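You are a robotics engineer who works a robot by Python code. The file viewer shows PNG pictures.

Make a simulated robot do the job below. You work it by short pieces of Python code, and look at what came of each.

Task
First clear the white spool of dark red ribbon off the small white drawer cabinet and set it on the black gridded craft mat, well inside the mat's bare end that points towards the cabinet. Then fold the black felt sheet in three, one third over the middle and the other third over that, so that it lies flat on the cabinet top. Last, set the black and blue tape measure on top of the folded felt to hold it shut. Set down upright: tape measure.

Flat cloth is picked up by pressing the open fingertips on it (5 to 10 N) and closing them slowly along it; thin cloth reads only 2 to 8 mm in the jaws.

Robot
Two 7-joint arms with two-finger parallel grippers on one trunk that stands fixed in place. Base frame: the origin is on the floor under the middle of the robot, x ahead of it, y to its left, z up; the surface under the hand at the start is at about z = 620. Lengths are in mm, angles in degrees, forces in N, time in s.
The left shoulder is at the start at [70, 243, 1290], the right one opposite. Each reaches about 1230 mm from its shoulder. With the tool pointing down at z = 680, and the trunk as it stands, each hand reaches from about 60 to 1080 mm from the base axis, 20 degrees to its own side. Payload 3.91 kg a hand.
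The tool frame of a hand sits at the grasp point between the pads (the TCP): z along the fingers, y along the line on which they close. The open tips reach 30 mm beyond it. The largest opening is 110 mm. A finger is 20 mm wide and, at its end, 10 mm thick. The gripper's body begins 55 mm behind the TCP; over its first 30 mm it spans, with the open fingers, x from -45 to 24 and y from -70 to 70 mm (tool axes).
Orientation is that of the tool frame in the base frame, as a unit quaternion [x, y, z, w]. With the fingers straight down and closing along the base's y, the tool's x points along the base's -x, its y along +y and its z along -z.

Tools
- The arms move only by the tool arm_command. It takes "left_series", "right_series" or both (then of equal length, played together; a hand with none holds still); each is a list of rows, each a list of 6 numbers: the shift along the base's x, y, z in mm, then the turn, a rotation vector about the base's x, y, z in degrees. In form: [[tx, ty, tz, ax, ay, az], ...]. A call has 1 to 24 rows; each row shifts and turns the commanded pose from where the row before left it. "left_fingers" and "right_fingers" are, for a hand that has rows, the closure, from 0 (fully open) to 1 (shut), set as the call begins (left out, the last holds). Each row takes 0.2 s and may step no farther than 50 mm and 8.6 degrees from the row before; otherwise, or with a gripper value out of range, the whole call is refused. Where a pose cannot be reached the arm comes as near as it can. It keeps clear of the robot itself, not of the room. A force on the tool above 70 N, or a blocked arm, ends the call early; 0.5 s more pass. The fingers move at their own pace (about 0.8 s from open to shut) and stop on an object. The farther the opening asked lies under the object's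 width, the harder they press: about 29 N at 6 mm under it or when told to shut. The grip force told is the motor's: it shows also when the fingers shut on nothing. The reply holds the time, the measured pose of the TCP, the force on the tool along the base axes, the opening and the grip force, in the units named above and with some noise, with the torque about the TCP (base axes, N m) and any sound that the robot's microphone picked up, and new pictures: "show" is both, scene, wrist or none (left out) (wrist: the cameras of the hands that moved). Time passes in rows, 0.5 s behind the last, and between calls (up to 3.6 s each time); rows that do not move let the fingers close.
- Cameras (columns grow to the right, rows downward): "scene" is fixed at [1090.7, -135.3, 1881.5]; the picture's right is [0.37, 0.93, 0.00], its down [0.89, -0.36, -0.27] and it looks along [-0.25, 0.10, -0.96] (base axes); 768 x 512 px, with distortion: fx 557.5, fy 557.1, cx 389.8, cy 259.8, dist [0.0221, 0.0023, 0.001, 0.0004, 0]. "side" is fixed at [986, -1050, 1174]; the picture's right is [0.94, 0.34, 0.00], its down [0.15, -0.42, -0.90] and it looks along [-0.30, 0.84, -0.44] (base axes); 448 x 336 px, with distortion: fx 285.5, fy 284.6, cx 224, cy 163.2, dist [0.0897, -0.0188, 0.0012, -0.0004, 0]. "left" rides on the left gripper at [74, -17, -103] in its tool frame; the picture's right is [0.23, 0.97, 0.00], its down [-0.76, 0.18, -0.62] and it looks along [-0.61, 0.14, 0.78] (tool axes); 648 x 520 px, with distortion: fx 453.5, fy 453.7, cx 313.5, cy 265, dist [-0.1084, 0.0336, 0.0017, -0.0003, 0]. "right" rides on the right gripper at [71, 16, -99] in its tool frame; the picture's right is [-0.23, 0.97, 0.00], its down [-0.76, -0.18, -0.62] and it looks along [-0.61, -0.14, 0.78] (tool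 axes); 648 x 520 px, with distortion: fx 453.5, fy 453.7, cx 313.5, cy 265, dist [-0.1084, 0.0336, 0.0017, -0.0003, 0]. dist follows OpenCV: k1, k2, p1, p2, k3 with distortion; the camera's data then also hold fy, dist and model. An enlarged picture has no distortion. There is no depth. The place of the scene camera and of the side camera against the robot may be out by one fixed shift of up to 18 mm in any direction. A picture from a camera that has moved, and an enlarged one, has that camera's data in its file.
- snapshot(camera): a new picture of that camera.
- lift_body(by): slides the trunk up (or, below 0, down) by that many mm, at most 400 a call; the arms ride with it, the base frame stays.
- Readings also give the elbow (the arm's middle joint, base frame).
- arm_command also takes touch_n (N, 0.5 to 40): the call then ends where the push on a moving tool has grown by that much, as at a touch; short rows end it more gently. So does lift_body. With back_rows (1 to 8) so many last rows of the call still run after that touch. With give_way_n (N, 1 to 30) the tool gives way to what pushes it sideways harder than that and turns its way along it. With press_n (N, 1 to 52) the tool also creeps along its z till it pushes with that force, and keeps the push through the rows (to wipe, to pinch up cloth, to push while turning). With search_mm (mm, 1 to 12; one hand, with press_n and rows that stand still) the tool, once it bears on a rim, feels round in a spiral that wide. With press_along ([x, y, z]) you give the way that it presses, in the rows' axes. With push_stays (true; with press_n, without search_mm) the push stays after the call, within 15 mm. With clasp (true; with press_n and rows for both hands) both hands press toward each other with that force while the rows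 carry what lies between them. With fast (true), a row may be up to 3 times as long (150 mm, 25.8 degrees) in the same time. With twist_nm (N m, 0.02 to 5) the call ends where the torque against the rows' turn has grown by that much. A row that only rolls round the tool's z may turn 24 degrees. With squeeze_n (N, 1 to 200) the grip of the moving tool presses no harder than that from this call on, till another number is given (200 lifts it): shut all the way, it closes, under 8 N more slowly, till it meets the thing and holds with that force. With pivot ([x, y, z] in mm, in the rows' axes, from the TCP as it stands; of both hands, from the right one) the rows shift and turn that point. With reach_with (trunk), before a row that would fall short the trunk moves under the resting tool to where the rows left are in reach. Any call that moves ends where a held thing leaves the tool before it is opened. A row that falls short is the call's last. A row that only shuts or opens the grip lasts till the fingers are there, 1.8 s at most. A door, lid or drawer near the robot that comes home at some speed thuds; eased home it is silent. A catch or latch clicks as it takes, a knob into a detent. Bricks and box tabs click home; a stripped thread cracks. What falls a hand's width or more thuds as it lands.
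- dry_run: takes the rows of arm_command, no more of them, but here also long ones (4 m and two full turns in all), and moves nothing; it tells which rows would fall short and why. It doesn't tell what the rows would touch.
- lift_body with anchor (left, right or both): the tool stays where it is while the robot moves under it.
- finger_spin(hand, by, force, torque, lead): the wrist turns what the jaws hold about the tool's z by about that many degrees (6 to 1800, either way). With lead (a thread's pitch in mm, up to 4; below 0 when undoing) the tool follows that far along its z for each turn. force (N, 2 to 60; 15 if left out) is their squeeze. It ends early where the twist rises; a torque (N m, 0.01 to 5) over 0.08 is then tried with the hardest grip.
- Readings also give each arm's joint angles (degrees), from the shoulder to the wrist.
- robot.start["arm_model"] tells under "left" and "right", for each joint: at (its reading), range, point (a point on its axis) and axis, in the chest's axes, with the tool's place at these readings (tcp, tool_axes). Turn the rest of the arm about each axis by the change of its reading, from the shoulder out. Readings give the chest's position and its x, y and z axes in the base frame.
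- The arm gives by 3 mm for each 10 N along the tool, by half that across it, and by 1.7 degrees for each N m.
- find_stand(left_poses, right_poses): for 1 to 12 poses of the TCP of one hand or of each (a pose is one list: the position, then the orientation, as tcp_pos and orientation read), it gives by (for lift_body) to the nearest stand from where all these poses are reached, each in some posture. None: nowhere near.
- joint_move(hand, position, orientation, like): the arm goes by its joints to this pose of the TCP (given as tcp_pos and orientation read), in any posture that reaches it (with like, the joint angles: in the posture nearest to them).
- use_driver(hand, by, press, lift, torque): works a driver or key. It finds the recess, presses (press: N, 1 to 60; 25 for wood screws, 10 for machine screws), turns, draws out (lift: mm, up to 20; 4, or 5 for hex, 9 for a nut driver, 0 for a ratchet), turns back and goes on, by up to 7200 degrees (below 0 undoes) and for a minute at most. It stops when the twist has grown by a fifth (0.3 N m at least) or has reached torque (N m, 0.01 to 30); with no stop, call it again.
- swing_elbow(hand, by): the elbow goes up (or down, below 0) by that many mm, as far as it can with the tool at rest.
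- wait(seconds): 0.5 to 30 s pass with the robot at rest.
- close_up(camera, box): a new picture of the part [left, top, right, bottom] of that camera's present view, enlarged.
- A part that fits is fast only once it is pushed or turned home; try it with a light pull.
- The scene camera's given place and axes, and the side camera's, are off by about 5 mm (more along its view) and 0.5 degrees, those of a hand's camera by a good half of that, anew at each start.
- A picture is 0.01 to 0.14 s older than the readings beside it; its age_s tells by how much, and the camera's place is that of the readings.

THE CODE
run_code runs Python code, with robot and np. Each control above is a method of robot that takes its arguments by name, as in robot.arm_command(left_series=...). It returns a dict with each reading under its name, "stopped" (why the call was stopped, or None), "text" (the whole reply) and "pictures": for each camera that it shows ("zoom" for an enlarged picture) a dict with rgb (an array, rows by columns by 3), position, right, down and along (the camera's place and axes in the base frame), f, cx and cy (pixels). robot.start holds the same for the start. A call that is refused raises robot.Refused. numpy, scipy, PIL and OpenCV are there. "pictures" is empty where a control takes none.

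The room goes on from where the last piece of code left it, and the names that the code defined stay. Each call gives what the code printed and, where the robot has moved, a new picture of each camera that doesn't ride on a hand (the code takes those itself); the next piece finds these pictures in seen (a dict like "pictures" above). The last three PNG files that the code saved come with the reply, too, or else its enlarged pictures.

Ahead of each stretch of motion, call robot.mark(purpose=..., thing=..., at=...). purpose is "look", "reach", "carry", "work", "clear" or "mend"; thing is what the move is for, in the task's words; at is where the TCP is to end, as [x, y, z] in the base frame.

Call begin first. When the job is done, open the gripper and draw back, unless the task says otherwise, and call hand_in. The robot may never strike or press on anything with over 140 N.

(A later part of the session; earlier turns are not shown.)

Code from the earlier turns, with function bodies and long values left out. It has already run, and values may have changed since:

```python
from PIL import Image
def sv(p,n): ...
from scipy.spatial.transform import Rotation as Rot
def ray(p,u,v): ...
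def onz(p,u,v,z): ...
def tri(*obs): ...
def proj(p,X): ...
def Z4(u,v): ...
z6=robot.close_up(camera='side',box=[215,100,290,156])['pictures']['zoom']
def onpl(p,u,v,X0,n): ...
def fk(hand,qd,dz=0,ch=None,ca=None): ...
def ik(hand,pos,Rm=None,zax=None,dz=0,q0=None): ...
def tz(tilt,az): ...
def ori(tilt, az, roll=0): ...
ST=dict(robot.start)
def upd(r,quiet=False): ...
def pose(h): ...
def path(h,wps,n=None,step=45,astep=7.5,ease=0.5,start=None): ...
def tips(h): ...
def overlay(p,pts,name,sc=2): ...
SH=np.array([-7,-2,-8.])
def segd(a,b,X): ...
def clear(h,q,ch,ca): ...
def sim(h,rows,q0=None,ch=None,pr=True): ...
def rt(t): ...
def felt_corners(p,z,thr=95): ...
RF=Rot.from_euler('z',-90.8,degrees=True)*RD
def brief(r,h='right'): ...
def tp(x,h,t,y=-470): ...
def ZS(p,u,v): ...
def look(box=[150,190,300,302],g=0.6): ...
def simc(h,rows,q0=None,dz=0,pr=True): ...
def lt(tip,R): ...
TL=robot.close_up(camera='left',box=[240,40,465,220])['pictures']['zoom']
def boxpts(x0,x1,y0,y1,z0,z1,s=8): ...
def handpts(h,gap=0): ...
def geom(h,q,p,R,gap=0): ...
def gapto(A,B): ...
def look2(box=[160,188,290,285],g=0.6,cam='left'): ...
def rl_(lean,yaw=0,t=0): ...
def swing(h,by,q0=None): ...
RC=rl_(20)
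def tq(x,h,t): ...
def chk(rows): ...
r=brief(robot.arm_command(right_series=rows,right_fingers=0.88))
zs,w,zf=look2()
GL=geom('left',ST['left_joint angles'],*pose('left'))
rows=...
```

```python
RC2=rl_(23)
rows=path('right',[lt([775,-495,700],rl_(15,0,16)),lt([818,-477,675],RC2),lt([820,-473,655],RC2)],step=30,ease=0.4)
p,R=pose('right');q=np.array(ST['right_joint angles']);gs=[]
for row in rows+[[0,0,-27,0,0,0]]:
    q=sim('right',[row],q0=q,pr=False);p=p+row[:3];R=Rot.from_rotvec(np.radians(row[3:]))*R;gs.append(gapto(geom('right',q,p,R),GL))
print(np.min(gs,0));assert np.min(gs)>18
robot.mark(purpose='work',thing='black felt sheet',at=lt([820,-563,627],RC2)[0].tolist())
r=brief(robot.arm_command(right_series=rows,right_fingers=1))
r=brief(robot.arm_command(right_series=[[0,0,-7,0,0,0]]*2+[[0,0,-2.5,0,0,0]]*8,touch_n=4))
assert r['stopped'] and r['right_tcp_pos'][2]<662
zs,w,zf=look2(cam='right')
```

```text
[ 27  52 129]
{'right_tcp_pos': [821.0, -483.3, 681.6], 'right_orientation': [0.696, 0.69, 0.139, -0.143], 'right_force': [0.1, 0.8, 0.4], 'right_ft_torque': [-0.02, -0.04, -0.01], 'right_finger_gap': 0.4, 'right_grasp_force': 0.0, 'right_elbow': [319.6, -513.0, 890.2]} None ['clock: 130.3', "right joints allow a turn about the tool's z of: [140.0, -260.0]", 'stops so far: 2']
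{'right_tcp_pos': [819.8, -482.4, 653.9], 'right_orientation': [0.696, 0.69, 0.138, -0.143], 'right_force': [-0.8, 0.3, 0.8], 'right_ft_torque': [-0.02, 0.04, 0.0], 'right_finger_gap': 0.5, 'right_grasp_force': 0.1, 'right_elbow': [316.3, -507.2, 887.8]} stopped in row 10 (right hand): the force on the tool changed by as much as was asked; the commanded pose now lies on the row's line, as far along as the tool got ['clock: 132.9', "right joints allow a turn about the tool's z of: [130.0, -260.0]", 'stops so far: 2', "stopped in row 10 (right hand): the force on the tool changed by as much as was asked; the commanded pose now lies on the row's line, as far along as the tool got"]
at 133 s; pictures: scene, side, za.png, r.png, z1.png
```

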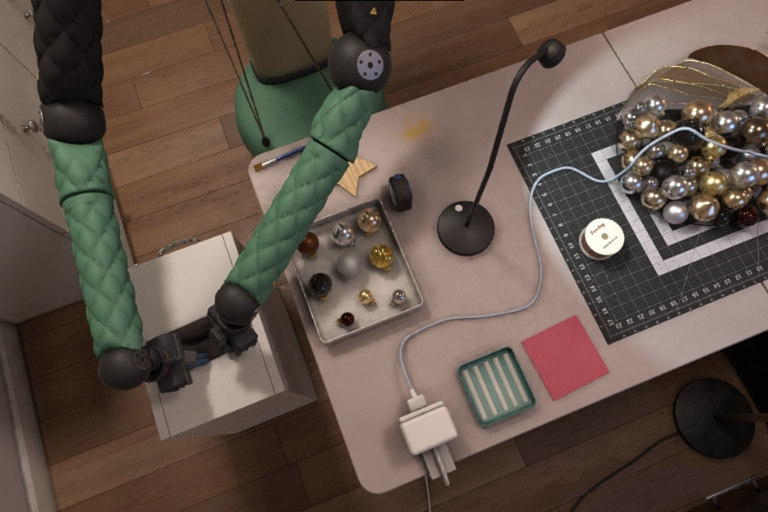

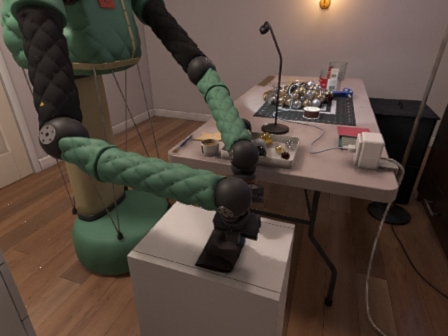

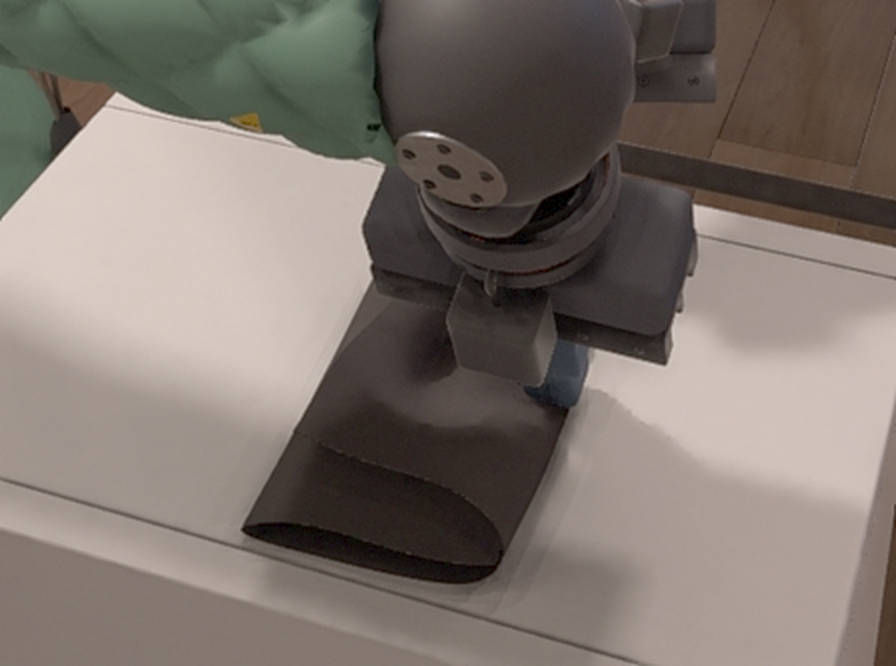

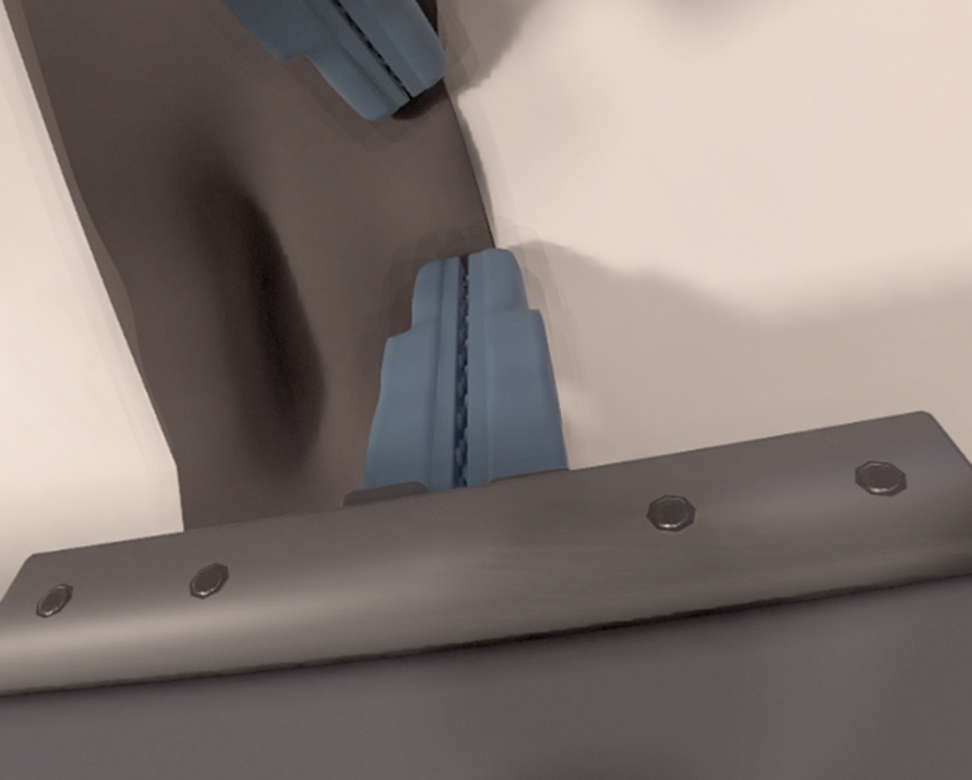

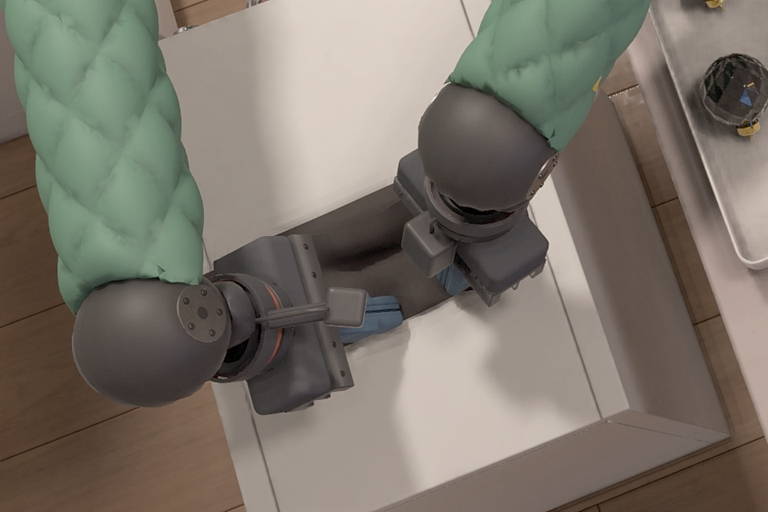

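```python
print(onpl(*ZS(zs,502,552),np.array([0,-577,0]),np.array([0,1,0]))+SH,onpl(*ZS(zs,242,530),np.array([0,-575,0]),np.array([0,1,0]))+SH)
r=brief(robot.arm_command(right_series=[[0]*6]*2+[[0.5,-6.9,0,0,0,0]]*13,press_n=4.5,press_along=[0,0,-1]))
zs,w,zf=look2(cam='right')
```

```text
[ 830.  -579.   648.8] [ 730.5 -577.   622.4]
{'right_tcp_pos': [829.5, -570.5, 654.9], 'right_orientation': [0.696, 0.689, 0.14, -0.144], 'right_force': [-0.2, 3.4, 5.0], 'right_ft_torque': [0.13, 0.06, -0.02], 'right_finger_gap': 0.4, 'right_grasp_force': 0.1, 'right_elbow': [339.5, -529.2, 918.5]} None ['clock: 136.3', "right joints allow a turn about the tool's z of: [100.0, -250.0]", 'stops so far: 2']
at 136 s; pictures: scene, side, za.png, r.png, z1.png
```

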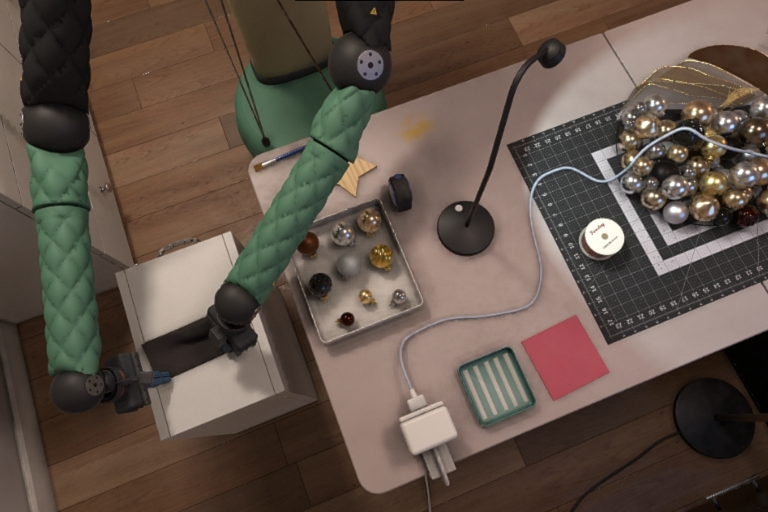

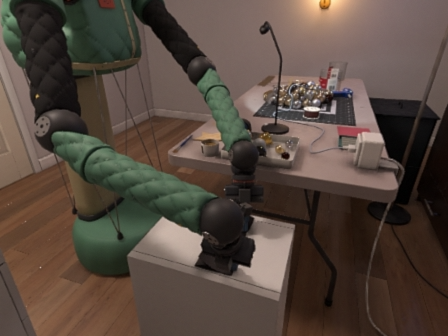

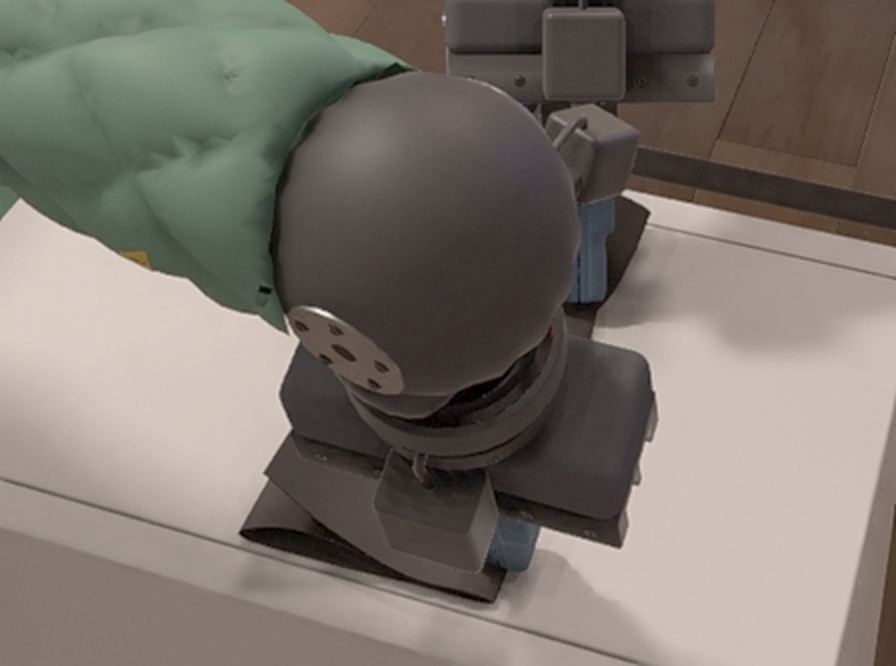

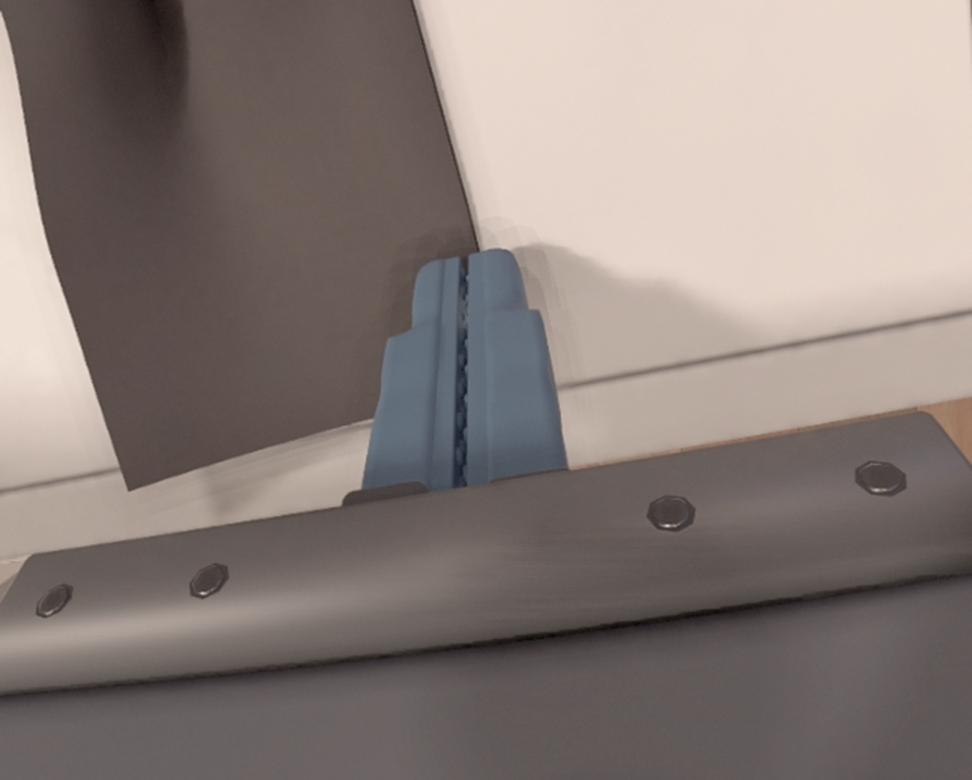

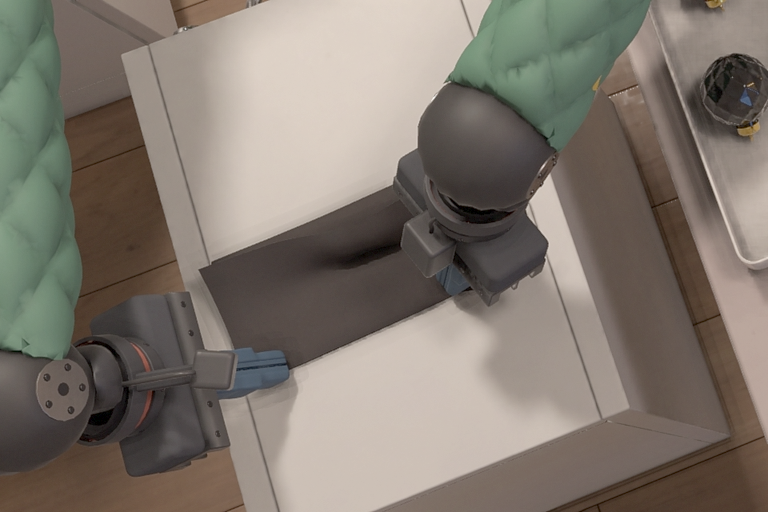

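```python
r=brief(robot.arm_command(right_series=[[0]*6]*3,press_n=12,press_along=[0,0,-1],push_stays=True))
p,R=pose('left');tip=p+30*R.as_matrix()[:,2];print(tip)
RL3=ori(17,-70);E=lt([tip[0]+6,-368,tip[2]-1.2],RL3)
rows=[[0]*6]*2+path('left',[E],n=8,ease=0.2)
GR=geom('right',ST['right_joint angles'],*pose('right'));chk(rows[-3:] if False else rows[2:]);print(robot.dry_run(left_series=rows)['text'])
robot.mark(purpose='work',thing='black felt sheet',at=E[0].tolist())
r=brief(robot.arm_command(left_series=rows,press_n=4.5,press_along=[0,0,-1]),'left');print(ST['right_force'])
zs,w,zf=look2(cam='left')
```

```text
{'right_tcp_pos': [829.3, -570.3, 654.7], 'right_orientation': [0.696, 0.689, 0.141, -0.144], 'right_force': [-0.1, 5.5, 11.2], 'right_mean force': [-0.61, 4.14, 8.93], 'right_still pressing with': 12, 'right_ft_torque': [0.22, 0.09, -0.02], 'right_finger_gap': 0.7, 'right_grasp_force': 0.2, 'right_elbow': [344.2, -526.8, 916.6]} None ['clock: 137.1', "right joints allow a turn about the tool's z of: [100.0, -250.0]", 'stops so far: 2']
[ 813.8 -419.4  628.2]
[ 814. -414.  628.] [104, 148, 205] bau 91 lamp 224 wing 4 hand-table 3 [-17.  36.]
[ 815. -408.  628.] [108, 151, 208] bau 91 lamp 221 wing 5 hand-table 3 [-17.  36.]
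[ 816. -401.  628.] [111, 153, 211] bau 92 lamp 217 wing 4 hand-table 3 [-16.  36.]
[ 817. -394.  628.] [116, 156, 215] bau 92 lamp 213 wing 9 hand-table 3 [-16.  37.]
[ 818. -386.  627.] [120, 159, 218] bau 93 lamp 210 wing 13 hand-table 3 [-16.  37.]
[ 818. -379.  627.] [124, 161, 221] bau 94 lamp 206 wing 17 hand-table 3 [-16.  37.]
[ 819. -373.  627.] [128, 164, 224] bau 95 lamp 204 wing 21 hand-table 3 [-15.  37.]
[ 820. -368.  627.] [131, 166, 226] bau 95 lamp 201 wing 24 hand-table -44 [-15.  37.]
every row is in reach
{'left_tcp_pos': [816.4, -360.3, 655.2], 'left_orientation': [0.568, 0.81, -0.086, 0.119], 'left_force': [-0.5, -2.2, 4.0], 'left_ft_torque': [-0.09, -0.01, -0.02], 'left_finger_gap': 0.0, 'left_grasp_force': 0.0, 'left_elbow': [495.9, 67.3, 1002.1]} None ['clock: 139.6', "left joints allow a turn about the tool's z of: [150.0, -190.0]", 'stops so far: 2']
[-0.5, 5.1, 12.4]
at 140 s; pictures: scene, side, za.png, r.png, z1.png
```

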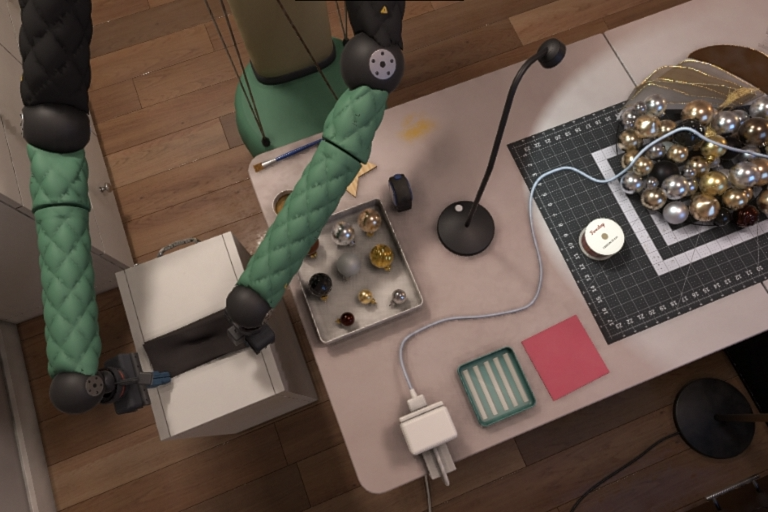

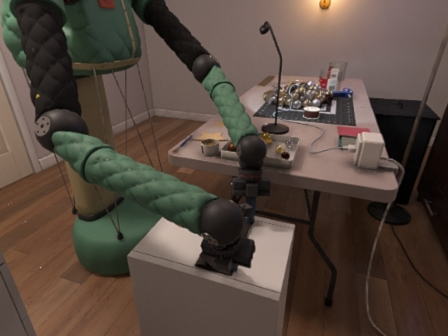

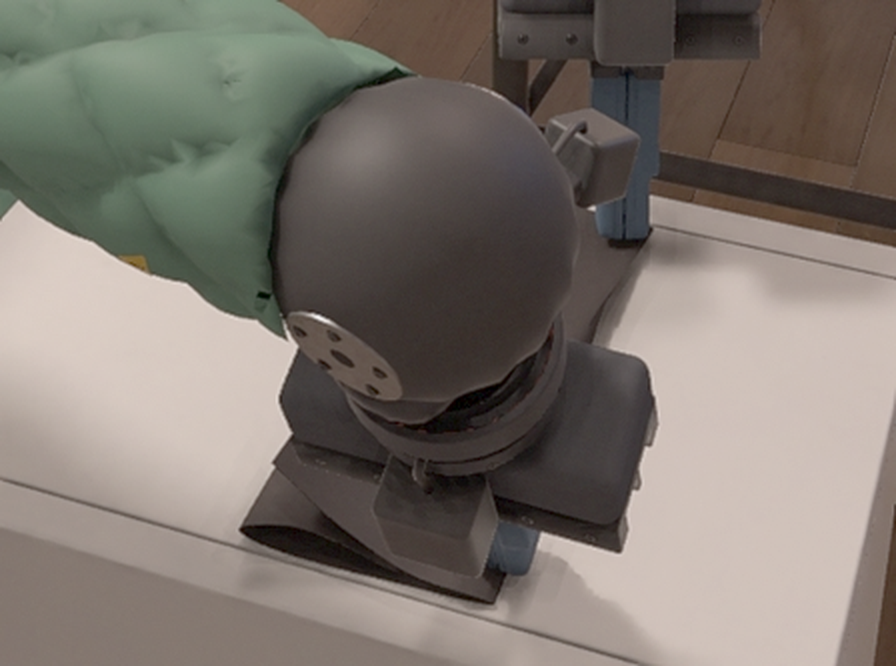

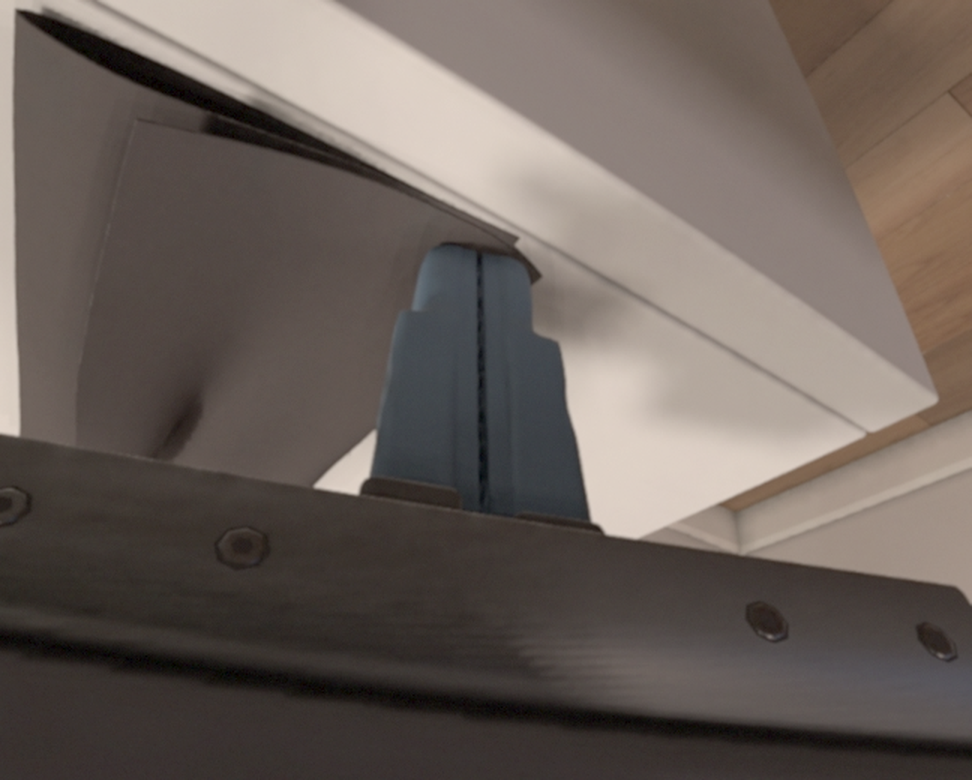

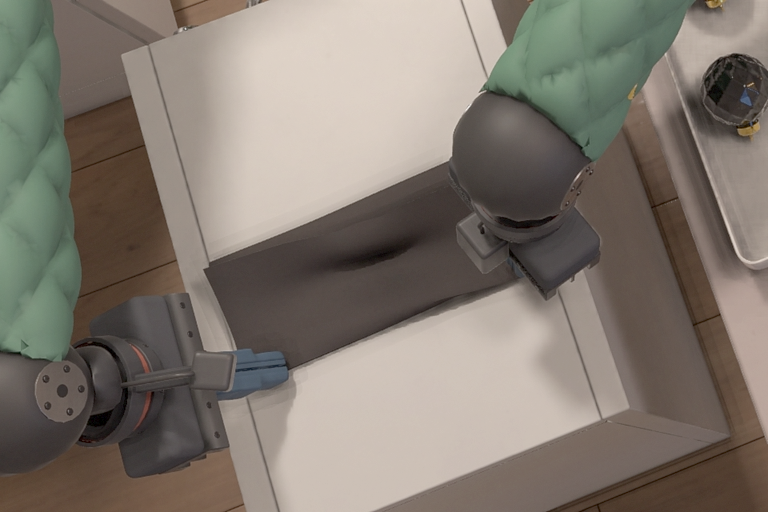

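```python
rows=path('right',[lt([833,-563,665],RC2),lt([850,-560,720],rl_(12))],step=30,ease=0.4);simc('right',rows,pr=False)
robot.mark(purpose='clear',thing='black felt sheet',at=lt([850,-560,720],rl_(12))[0].tolist())
r=brief(robot.arm_command(right_series=rows))
zs,w,zf=look2(cam='left',box=[180,195,270,280])
```

```text
right min lamp/table/dresser [637. 398. 172.] err 0.0 q [ 33.  36. -15.  65.  50. -94.  88.] el [ 344. -553.  938.]
{'right_tcp_pos': [848.5, -566.8, 743.8], 'right_orientation': [0.709, 0.697, 0.074, -0.073], 'right_force': [0.6, 1.3, 0.6], 'right_ft_torque': [-0.01, 0.03, -0.03], 'right_finger_gap': 0.5, 'right_grasp_force': 0.0, 'right_elbow': [340.0, -545.8, 935.5]} None ['clock: 141.1', "right joints allow a turn about the tool's z of: [130.0, -260.0]", 'stops so far: 2']
at 141 s; pictures: scene, side, za.png, r.png, z1.png
```

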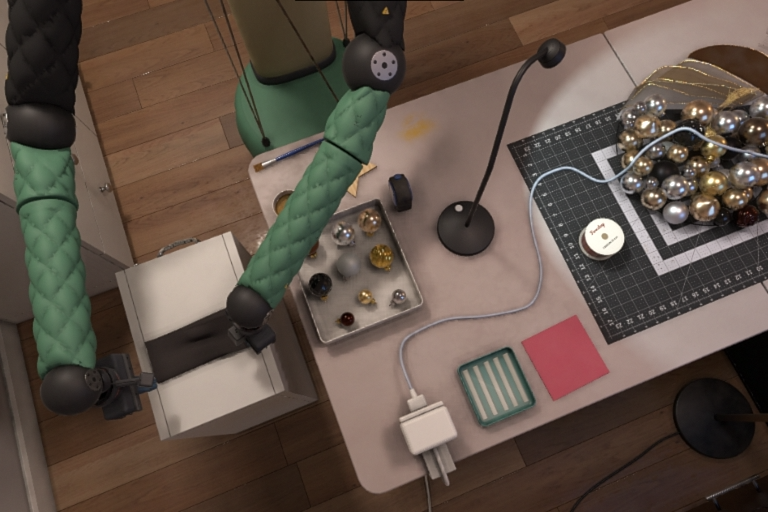

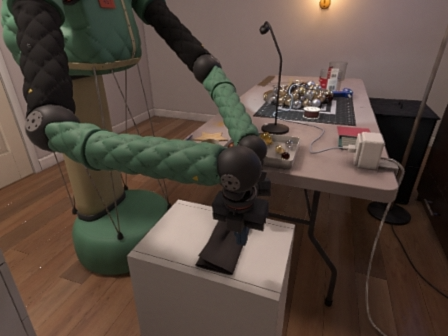

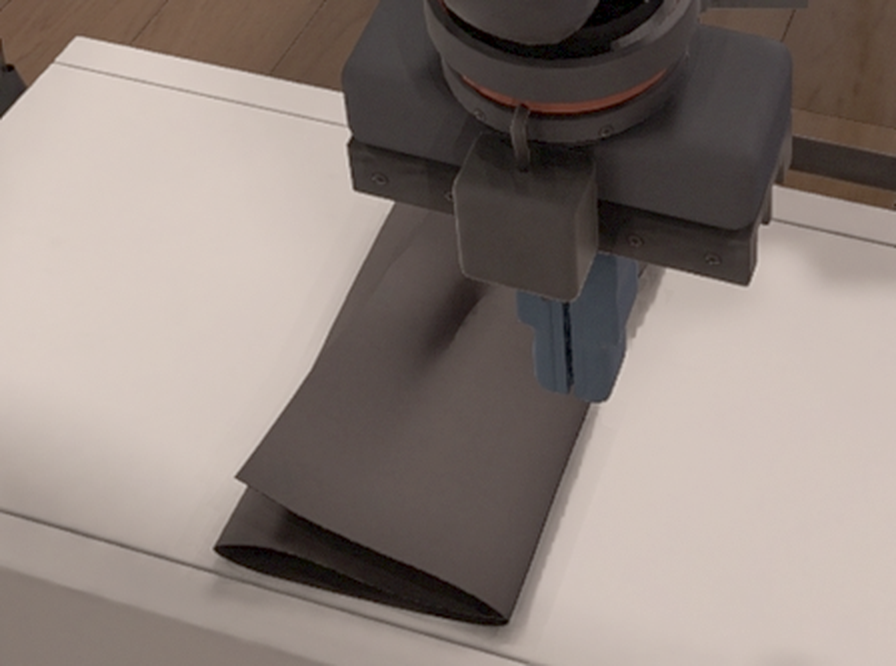

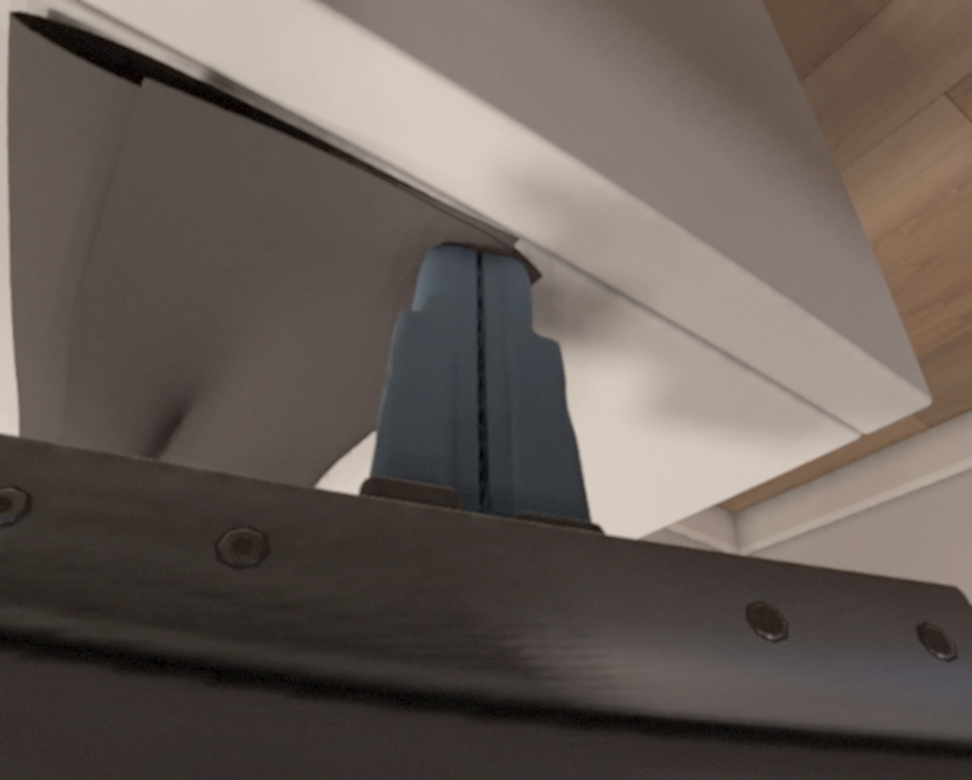

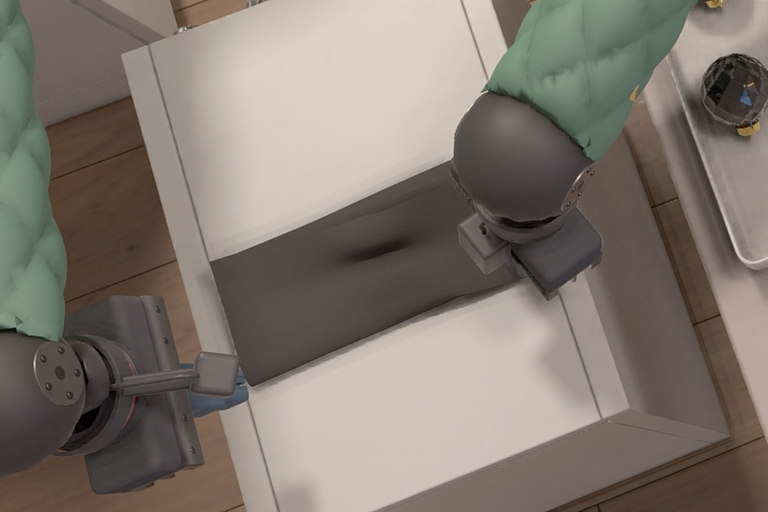

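```python
print('corner R',tri((zf,212,263),ZS(zs,236,477))[0]+SH,'foldA R',onpl(*ZS(zs,214,549),np.array([0,-575,0]),np.array([0,1,0]))+SH,'foldB R',tri((zf,251,386),ZS(zs,510,623))[0]+SH)
T3=robot.close_up(camera='scene',box=[352,158,448,222])['pictures']['zoom'];Image.fromarray((255*(T3['rgb']/255.)**0.6).astype(np.uint8)).save('z1.png')
Image.fromarray((255*(TL['rgb']/255.)**0.6).astype(np.uint8)).save('zb.png')
Image.fromarray((255*(z6['rgb']/255.)**0.6).astype(np.uint8)).resize((896,666),Image.LANCZOS).save('za.png')
print(TL['rgb'].shape)
```

```text
corner R [ 738.8 -572.3  651. ] foldA R [ 731.6 -577.   623.1] foldB R [ 829.9 -577.7  627.9]
(520, 648, 3)
at 141 s; pictures: z1.png, zb.png, za.png
```

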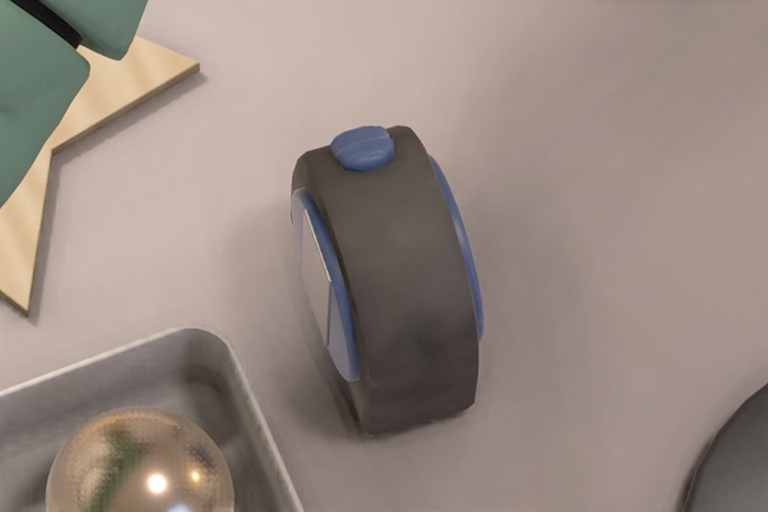

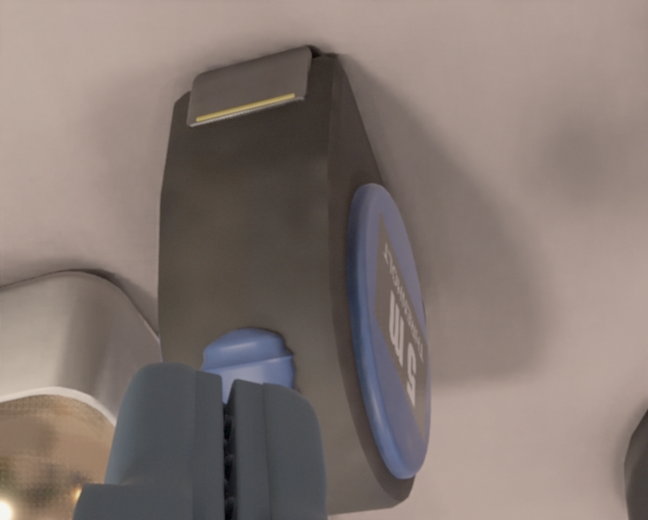

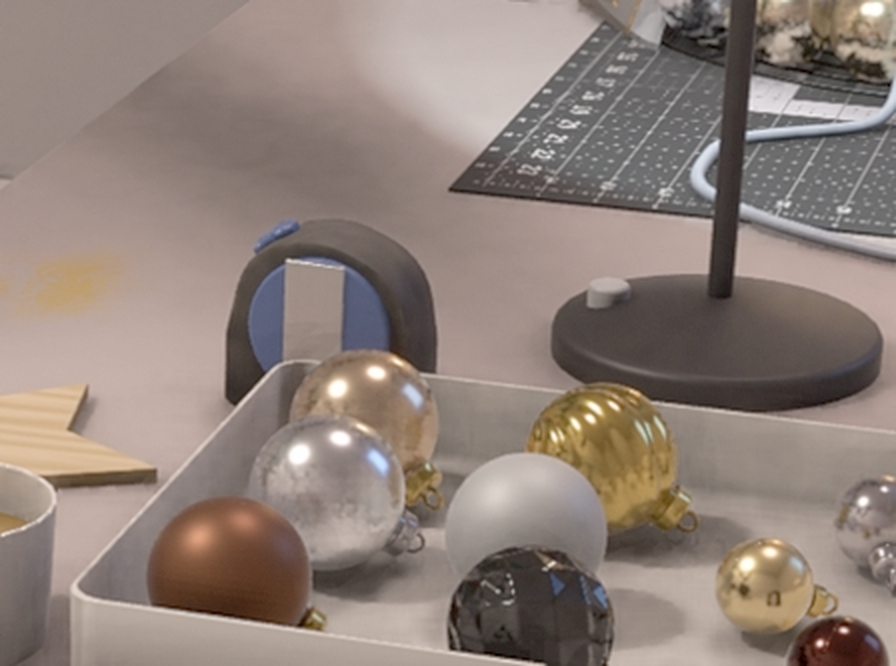

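```python
def sh(p): 
    q=dict(p);q['position']=np.array(p['position'])+SH;return q
T3s,z6s=sh(T3),sh(z6)
print('button',tri((T3s,363,148),(TL,250,357)),tri((T3s,363,148),ZS(z6s,277,234)))
print('clip top',tri((T3s,304,209),ZS(z6s,287,260)),tri((T3s,331,281),ZS(z6s,345,266)))
for uv in [(370,434),(473,407)]: print('rear bottom',onz(T3s,*uv,740))
for uv in [(178,97),(335,54),(195,76),(309,46)]: print('front bottom',onz(TL,*uv,741))
print('hook',onz(TL,188,125,752),onz(TL,305,98,752))
print('tray',onz(T3s,215,332,772),onz(T3s,303,511,772),onz(TL,115,420,772))
print('rear from side',onpl(*ZS(z6s,437,330),np.array([0,50,0]),np.array([0,1,0])),'front',onpl(*ZS(z6s,225,380),np.array([0,45,0]),np.array([0,1,0])),'top',onpl(*ZS(z6s,335,220),np.array([0,72,0]),np.array([0,1,0])))
print('blue L',onz(T3s,430,156,790),onz(T3s,481,338,775),'blue R',onz(T3s,296,190,790),onz(T3s,355,381,775))
```

```text
button (array([639.6,  58.1, 794.8]), [0.7, 0.7]) (array([641.1,  57.8, 799.4]), [0.7, 0.7])
clip top (array([650.8,  37.4, 797.2]), [0.3, 0.3]) (array([672.2,  36.3, 797.8]), [0.4, 0.4])
rear bottom [695.9  38.8 740. ]
rear bottom [699.1  67.6 740. ]
front bottom [627.6  43.2 741. ]
front bottom [629.2  73.  741. ]
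front bottom [624.6  48.1 741. ]
front bottom [626.1  69.4 741. ]
hook [625.5  47.6 752. ] [627.4  69.  752. ]
tray [664.8   6.6 772. ] [720.2   9.4 772. ] [675.3   7.5 772. ]
rear from side [702.   50.  773.7] front [626.1  45.  747.5] top [657.5  72.  802.4]
blue L [646.7  75.1 790. ] [693.8  70.7 775. ] blue R [642.5  38.7 790. ] [692.6  35.3 775. ]
at 141 s; pictures: none, as the robot has not moved
```

```python
TC=np.array([662.,55.7,740.])
def grasp_off(T): return np.array([-7*np.sin(np.radians(T)),0,41.])
for T in (28,33,38):
  Rg=ori(T,-4);G=TC+Rot.from_euler('z',-4,degrees=True).apply(grasp_off(T));dg=Rg.as_matrix()[:,2]
  wp=[lt([815,-378,720],ori(15,-66)),lt([770,-350,800],ori(16,-58)),([680,-230,880],ori(20,-40)),([620,-40,885],ori(T-3,-15)),(G-dg*70+[0,0,10],Rg),(G,Rg)]
  rows=path('left',wp,step=49,ease=0.3);print(T,len(rows),end=' ');q=simc('left',rows,pr=False)
  for az in (-45,-60):
    Rp=ori(T,az);Pp=np.array([778,-465,630.])+Rot.from_euler('z',az,degrees=True).apply(grasp_off(T))
    r2=path('left',[(G+[-10,0,90],Rg),([680,-220,875],ori(T,-35)),([755,-420,800],Rp),(Pp,Rp)],start=(G,Rg),step=49,ease=0.3);print('   ',az,len(r2),end=' ');simc('left',r2,q0=q,pr=False)
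    print('      ',robot.dry_run(left_series=path('left',[(Pp,Rp)]))['text'][:200])
```

```text
28 21 left min lamp/table/dresser [ 84. 116. 732.] err 0.0 q [ 43.  36. -75. 115.  24. -82.  70.] el [388. 531. 964.]
    -45 25 left min lamp/table/dresser [ 86. 120. 648.] err 0.0 q [ 52. -21. -83.  40.  40. -50.  24.] el [462.  15. 991.]
       every row is in reach
    -60 25 left min lamp/table/dresser [ 86. 120. 661.] err 0.0 q [ 53. -20. -82.  39.  51. -47.   2.] el [469.  21. 995.]
       every row is in reach
33 21 left min lamp/table/dresser [ 84. 116. 732.] err 0.0 q [ 42.  37. -75. 116.  18. -81.  72.] el [381. 535. 961.]
    -45 25 left min lamp/table/dresser [ 87. 108. 661.] err 0.0 q [ 51. -18. -84.  44.  36. -46.  28.] el [464.  33. 981.]
       every row is in reach
    -60 25 left min lamp/table/dresser [ 87. 108. 676.] err 0.0 q [ 52. -18. -84.  42.  50. -42.   4.] el [472.  40. 986.]
       every row is in reach
38 21 left min lamp/table/dresser [ 85. 116. 732.] err 0.0 q [ 41.  37. -76. 117.  12. -79.  74.] el [374. 538. 957.]
    -45 25 left min lamp/table/dresser [ 87.  96. 672.] err 0.0 q [ 51. -17. -85.  46.  31. -42.  33.] el [465.  48. 973.]
       every row is in reach
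    -60 25 left min lamp/table/dresser [ 87.  96. 690.] err 0.0 q [ 52. -16. -86.  45.  49. -37.   8.] el [476.  57. 981.]
       every row is in reach
at 141 s; pictures: scene, side
```

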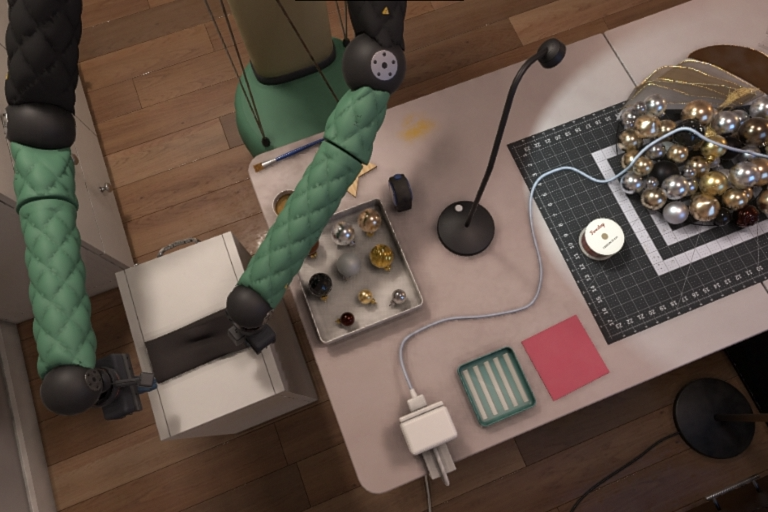

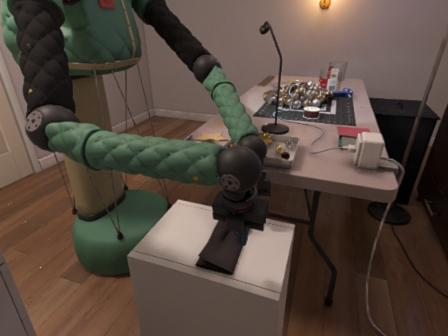

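```python
T=35;Rg=ori(T,-4);G=TC+Rot.from_euler('z',-4,degrees=True).apply(grasp_off(T));dg=Rg.as_matrix()[:,2];PRE=G-dg*85+[0,0,8]
wp=[lt([818,-376,680],ori(15,-68)),lt([790,-368,780],ori(15,-58)),([700,-240,872],ori(20,-38)),([630,-50,880],ori(T-3,-14)),(PRE,Rg)]
rowsL=path('left',wp,step=49,ease=0.4);chk(rowsL);print(len(rowsL))
k=4
rowsR=path('right',[([950,-610,860],RF)],n=len(rowsL)-k);simc('right',rowsR,pr=False)
print(robot.dry_run(left_series=rowsL,right_series=[[0]*6]*k+rowsR)['text'])
```

```text
[ 820. -371.  643.] [122, 165, 221] bau 110 lamp 195 wing 27 hand-table 19 [-14.  40.]
[ 819. -375.  662.] [115, 167, 216] bau 127 lamp 192 wing 22 hand-table 38 [-14.  42.]
[ 818. -376.  683.] [113, 172, 215] bau 143 lamp 186 wing 15 hand-table 59 [-13.  45.]
[ 814. -375.  708.] [120, 183, 219] bau 162 lamp 176 wing 11 hand-table 85 [-12.  49.]
[ 807. -373.  738.] [133, 178, 226] bau 184 lamp 164 wing 31 hand-table 114 [-10.  55.]
[ 796. -370.  767.] [135, 176, 235] bau 205 lamp 147 wing 61 hand-table 144 [-8. 60.]
[ 784. -364.  789.] [145, 179, 244] bau 219 lamp 132 wing 87 hand-table 166 [-6. 66.]
[ 765. -343.  810.] [173, 196, 265] bau 218 lamp 112 wing 120 hand-table 130 [-3. 74.]
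[ 742. -309.  828.] [216, 226, 294] bau 218 lamp 97 wing 160 hand-table 106 [ 2. 83.]
[ 719. -268.  840.] [264, 260, 323] bau 221 lamp 95 wing 201 hand-table 117 [ 6. 91.]
[ 701. -231.  845.] [305, 290, 343] bau 224 lamp 103 wing 235 hand-table 47 [10. 98.]
[ 686. -193.  848.] [345, 321, 362] bau 229 lamp 109 wing 269 hand-table 49 [ 14. 104.]
[ 672. -155.  851.] [385, 350, 383] bau 237 lamp 117 wing 304 hand-table 51 [ 18. 110.]
[ 661. -117.  853.] [423, 379, 404] bau 246 lamp 125 wing 338 hand-table 53 [ 22. 114.]
[652. -83. 854.] [458, 404, 423] bau 256 lamp 136 wing 370 hand-table 54 [ 25. 118.]
[645. -52. 855.] [489, 426, 441] bau 264 lamp 147 wing 398 hand-table 54 [ 28. 121.]
[639. -25. 853.] [516, 446, 458] bau 270 lamp 152 wing 422 hand-table 52 [ 31. 123.]
[635.  -1. 849.] [537, 463, 473] bau 272 lamp 149 wing 443 hand-table 48 [ 33. 125.]
[632.  20. 844.] [555, 478, 487] bau 273 lamp 138 wing 461 hand-table 43 [ 35. 126.]
[629.  40. 839.] [570, 492, 500] bau 272 lamp 130 wing 477 hand-table 38 [ 37. 127.]
[627.  58. 834.] [585, 506, 512] bau 270 lamp 123 wing 493 hand-table 33 [ 39. 127.]
21
right min lamp/table/dresser [637. 402. 178.] err 0.0 q [ 51.  34. -23.  51.  39. -96.  85.] el [ 447. -536. 1028.]
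every row is in reach
at 141 s; pictures: scene, side
```

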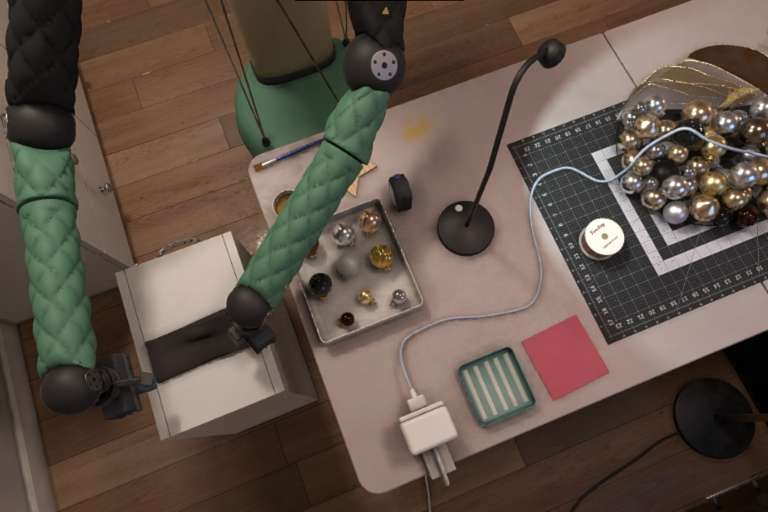

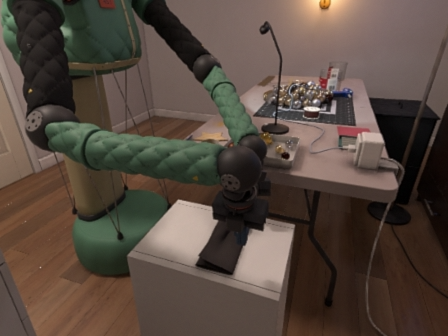

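```python
robot.mark(purpose='clear',thing='black felt sheet',at=lt([814,-375,708],ori(15,-66))[0].tolist())
r=brief(robot.arm_command(left_series=rowsL[:k]),'left')
zs,w,zf=look2(cam='left',box=[180,195,270,280])
```

```text
{'left_tcp_pos': [810.7, -369.4, 732.7], 'left_orientation': [0.536, 0.835, -0.069, 0.108], 'left_force': [-0.3, 0.7, 0.1], 'left_ft_torque': [0.02, 0.03, 0.0], 'left_finger_gap': 0.0, 'left_grasp_force': 0.1, 'left_elbow': [519.3, 94.3, 1019.8]} None ['clock: 142.4', "left joints allow a turn about the tool's z of: [170.0, -180.0]", 'stops so far: 2']
at 142 s; pictures: scene, side, za.png, r.png, z1.png
```

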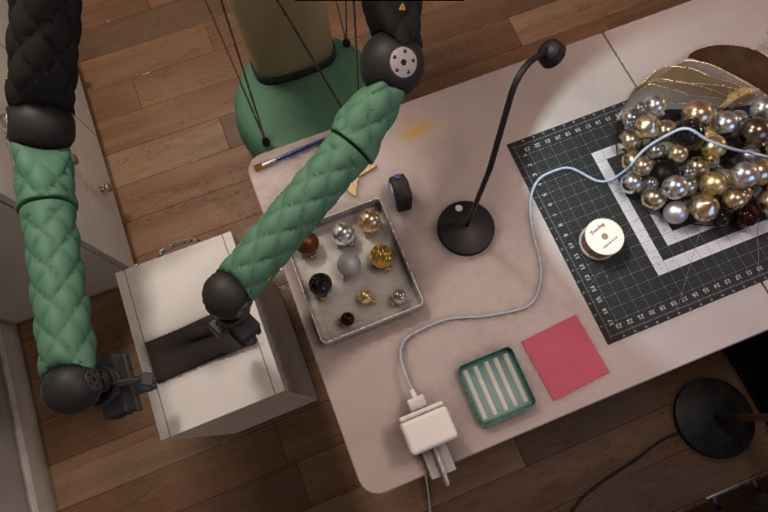

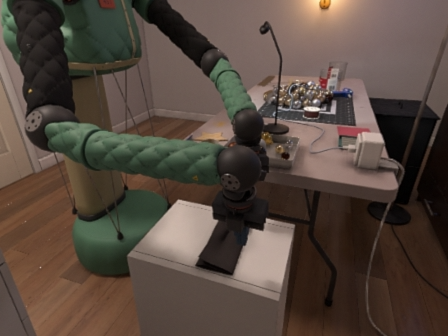

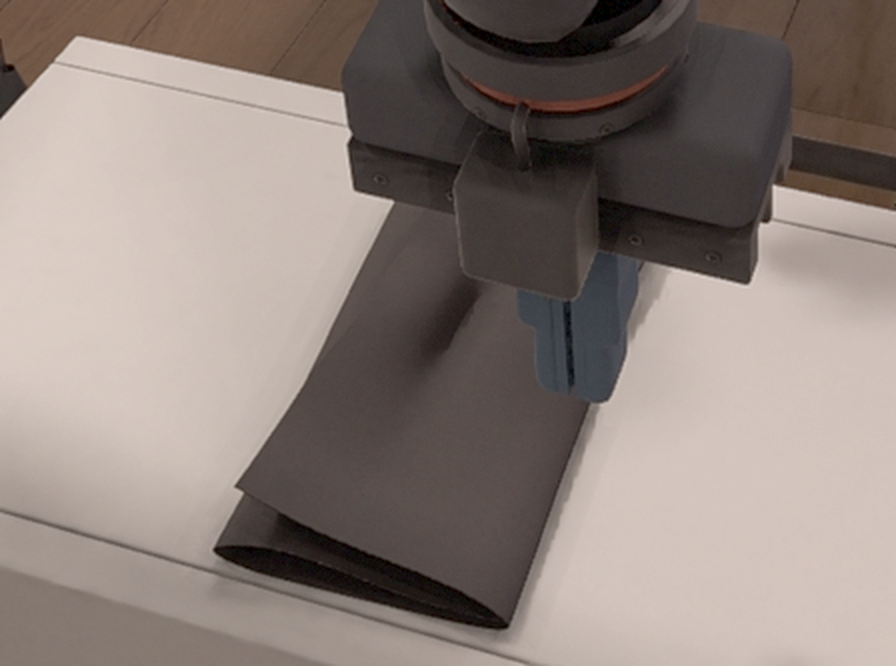

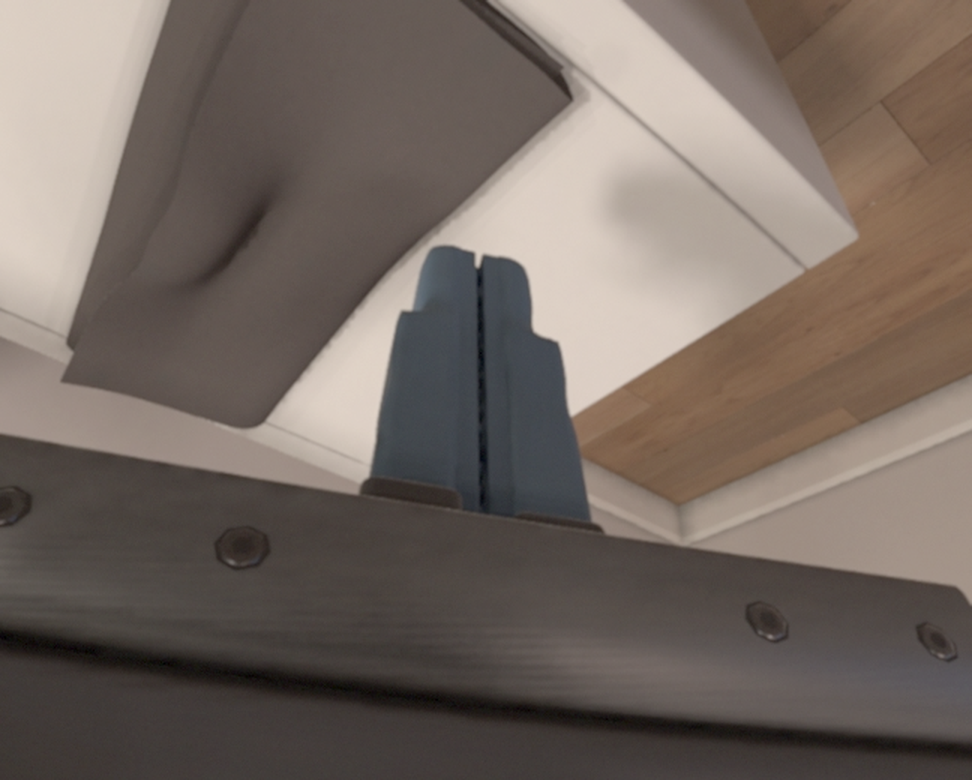

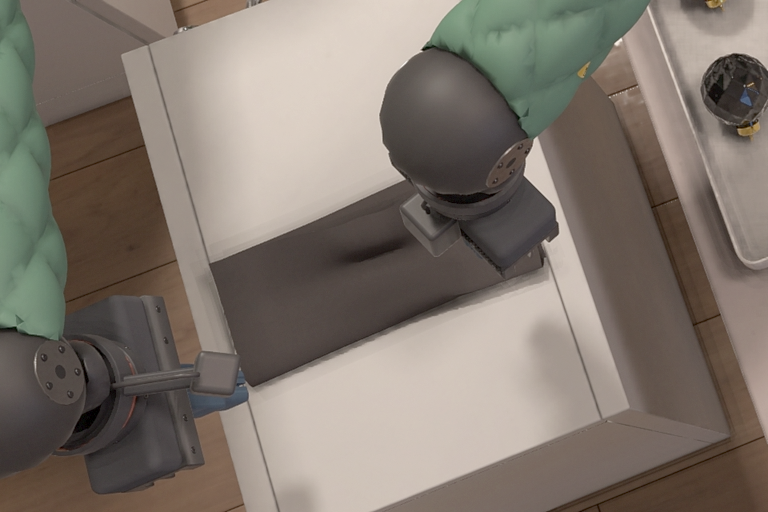

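```python
robot.mark(purpose='reach',thing='black and blue tape measure',at=G.tolist())
r=brief(robot.arm_command(left_series=rowsL[k:],right_series=rowsR,left_fingers=0.48,right_fingers=0),'left')
zs,w,zf=look2(cam='left',box=[180,195,270,280])
Rz=Rot.from_euler('z',-4,degrees=True)
mp=[TC+Rz.apply(v) for v in([-35.5,-15,0],[-35.5,15,0],[-22,0,57],[0,0,66])]
overlay(w,mp+tips('left'),'r.png',1.5)
```

```text
{'left_tcp_pos': [606.9, 58.3, 856.5], 'left_orientation': [0.031, 0.953, -0.008, 0.3], 'left_force': [-0.2, -0.2, 1.1], 'left_ft_torque': [0.04, -0.02, 0.0], 'left_finger_gap': 57.0, 'left_grasp_force': 0.1, 'left_elbow': [389.0, 554.7, 981.0]} None ['clock: 146.9', "left joints allow a turn about the tool's z of: [300.0, -160.0]", "right joints allow a turn about the tool's z of: [110.0, -260.0]", 'stops so far: 2']
at 147 s; pictures: scene, side, za.png, z1.png, r.png
```

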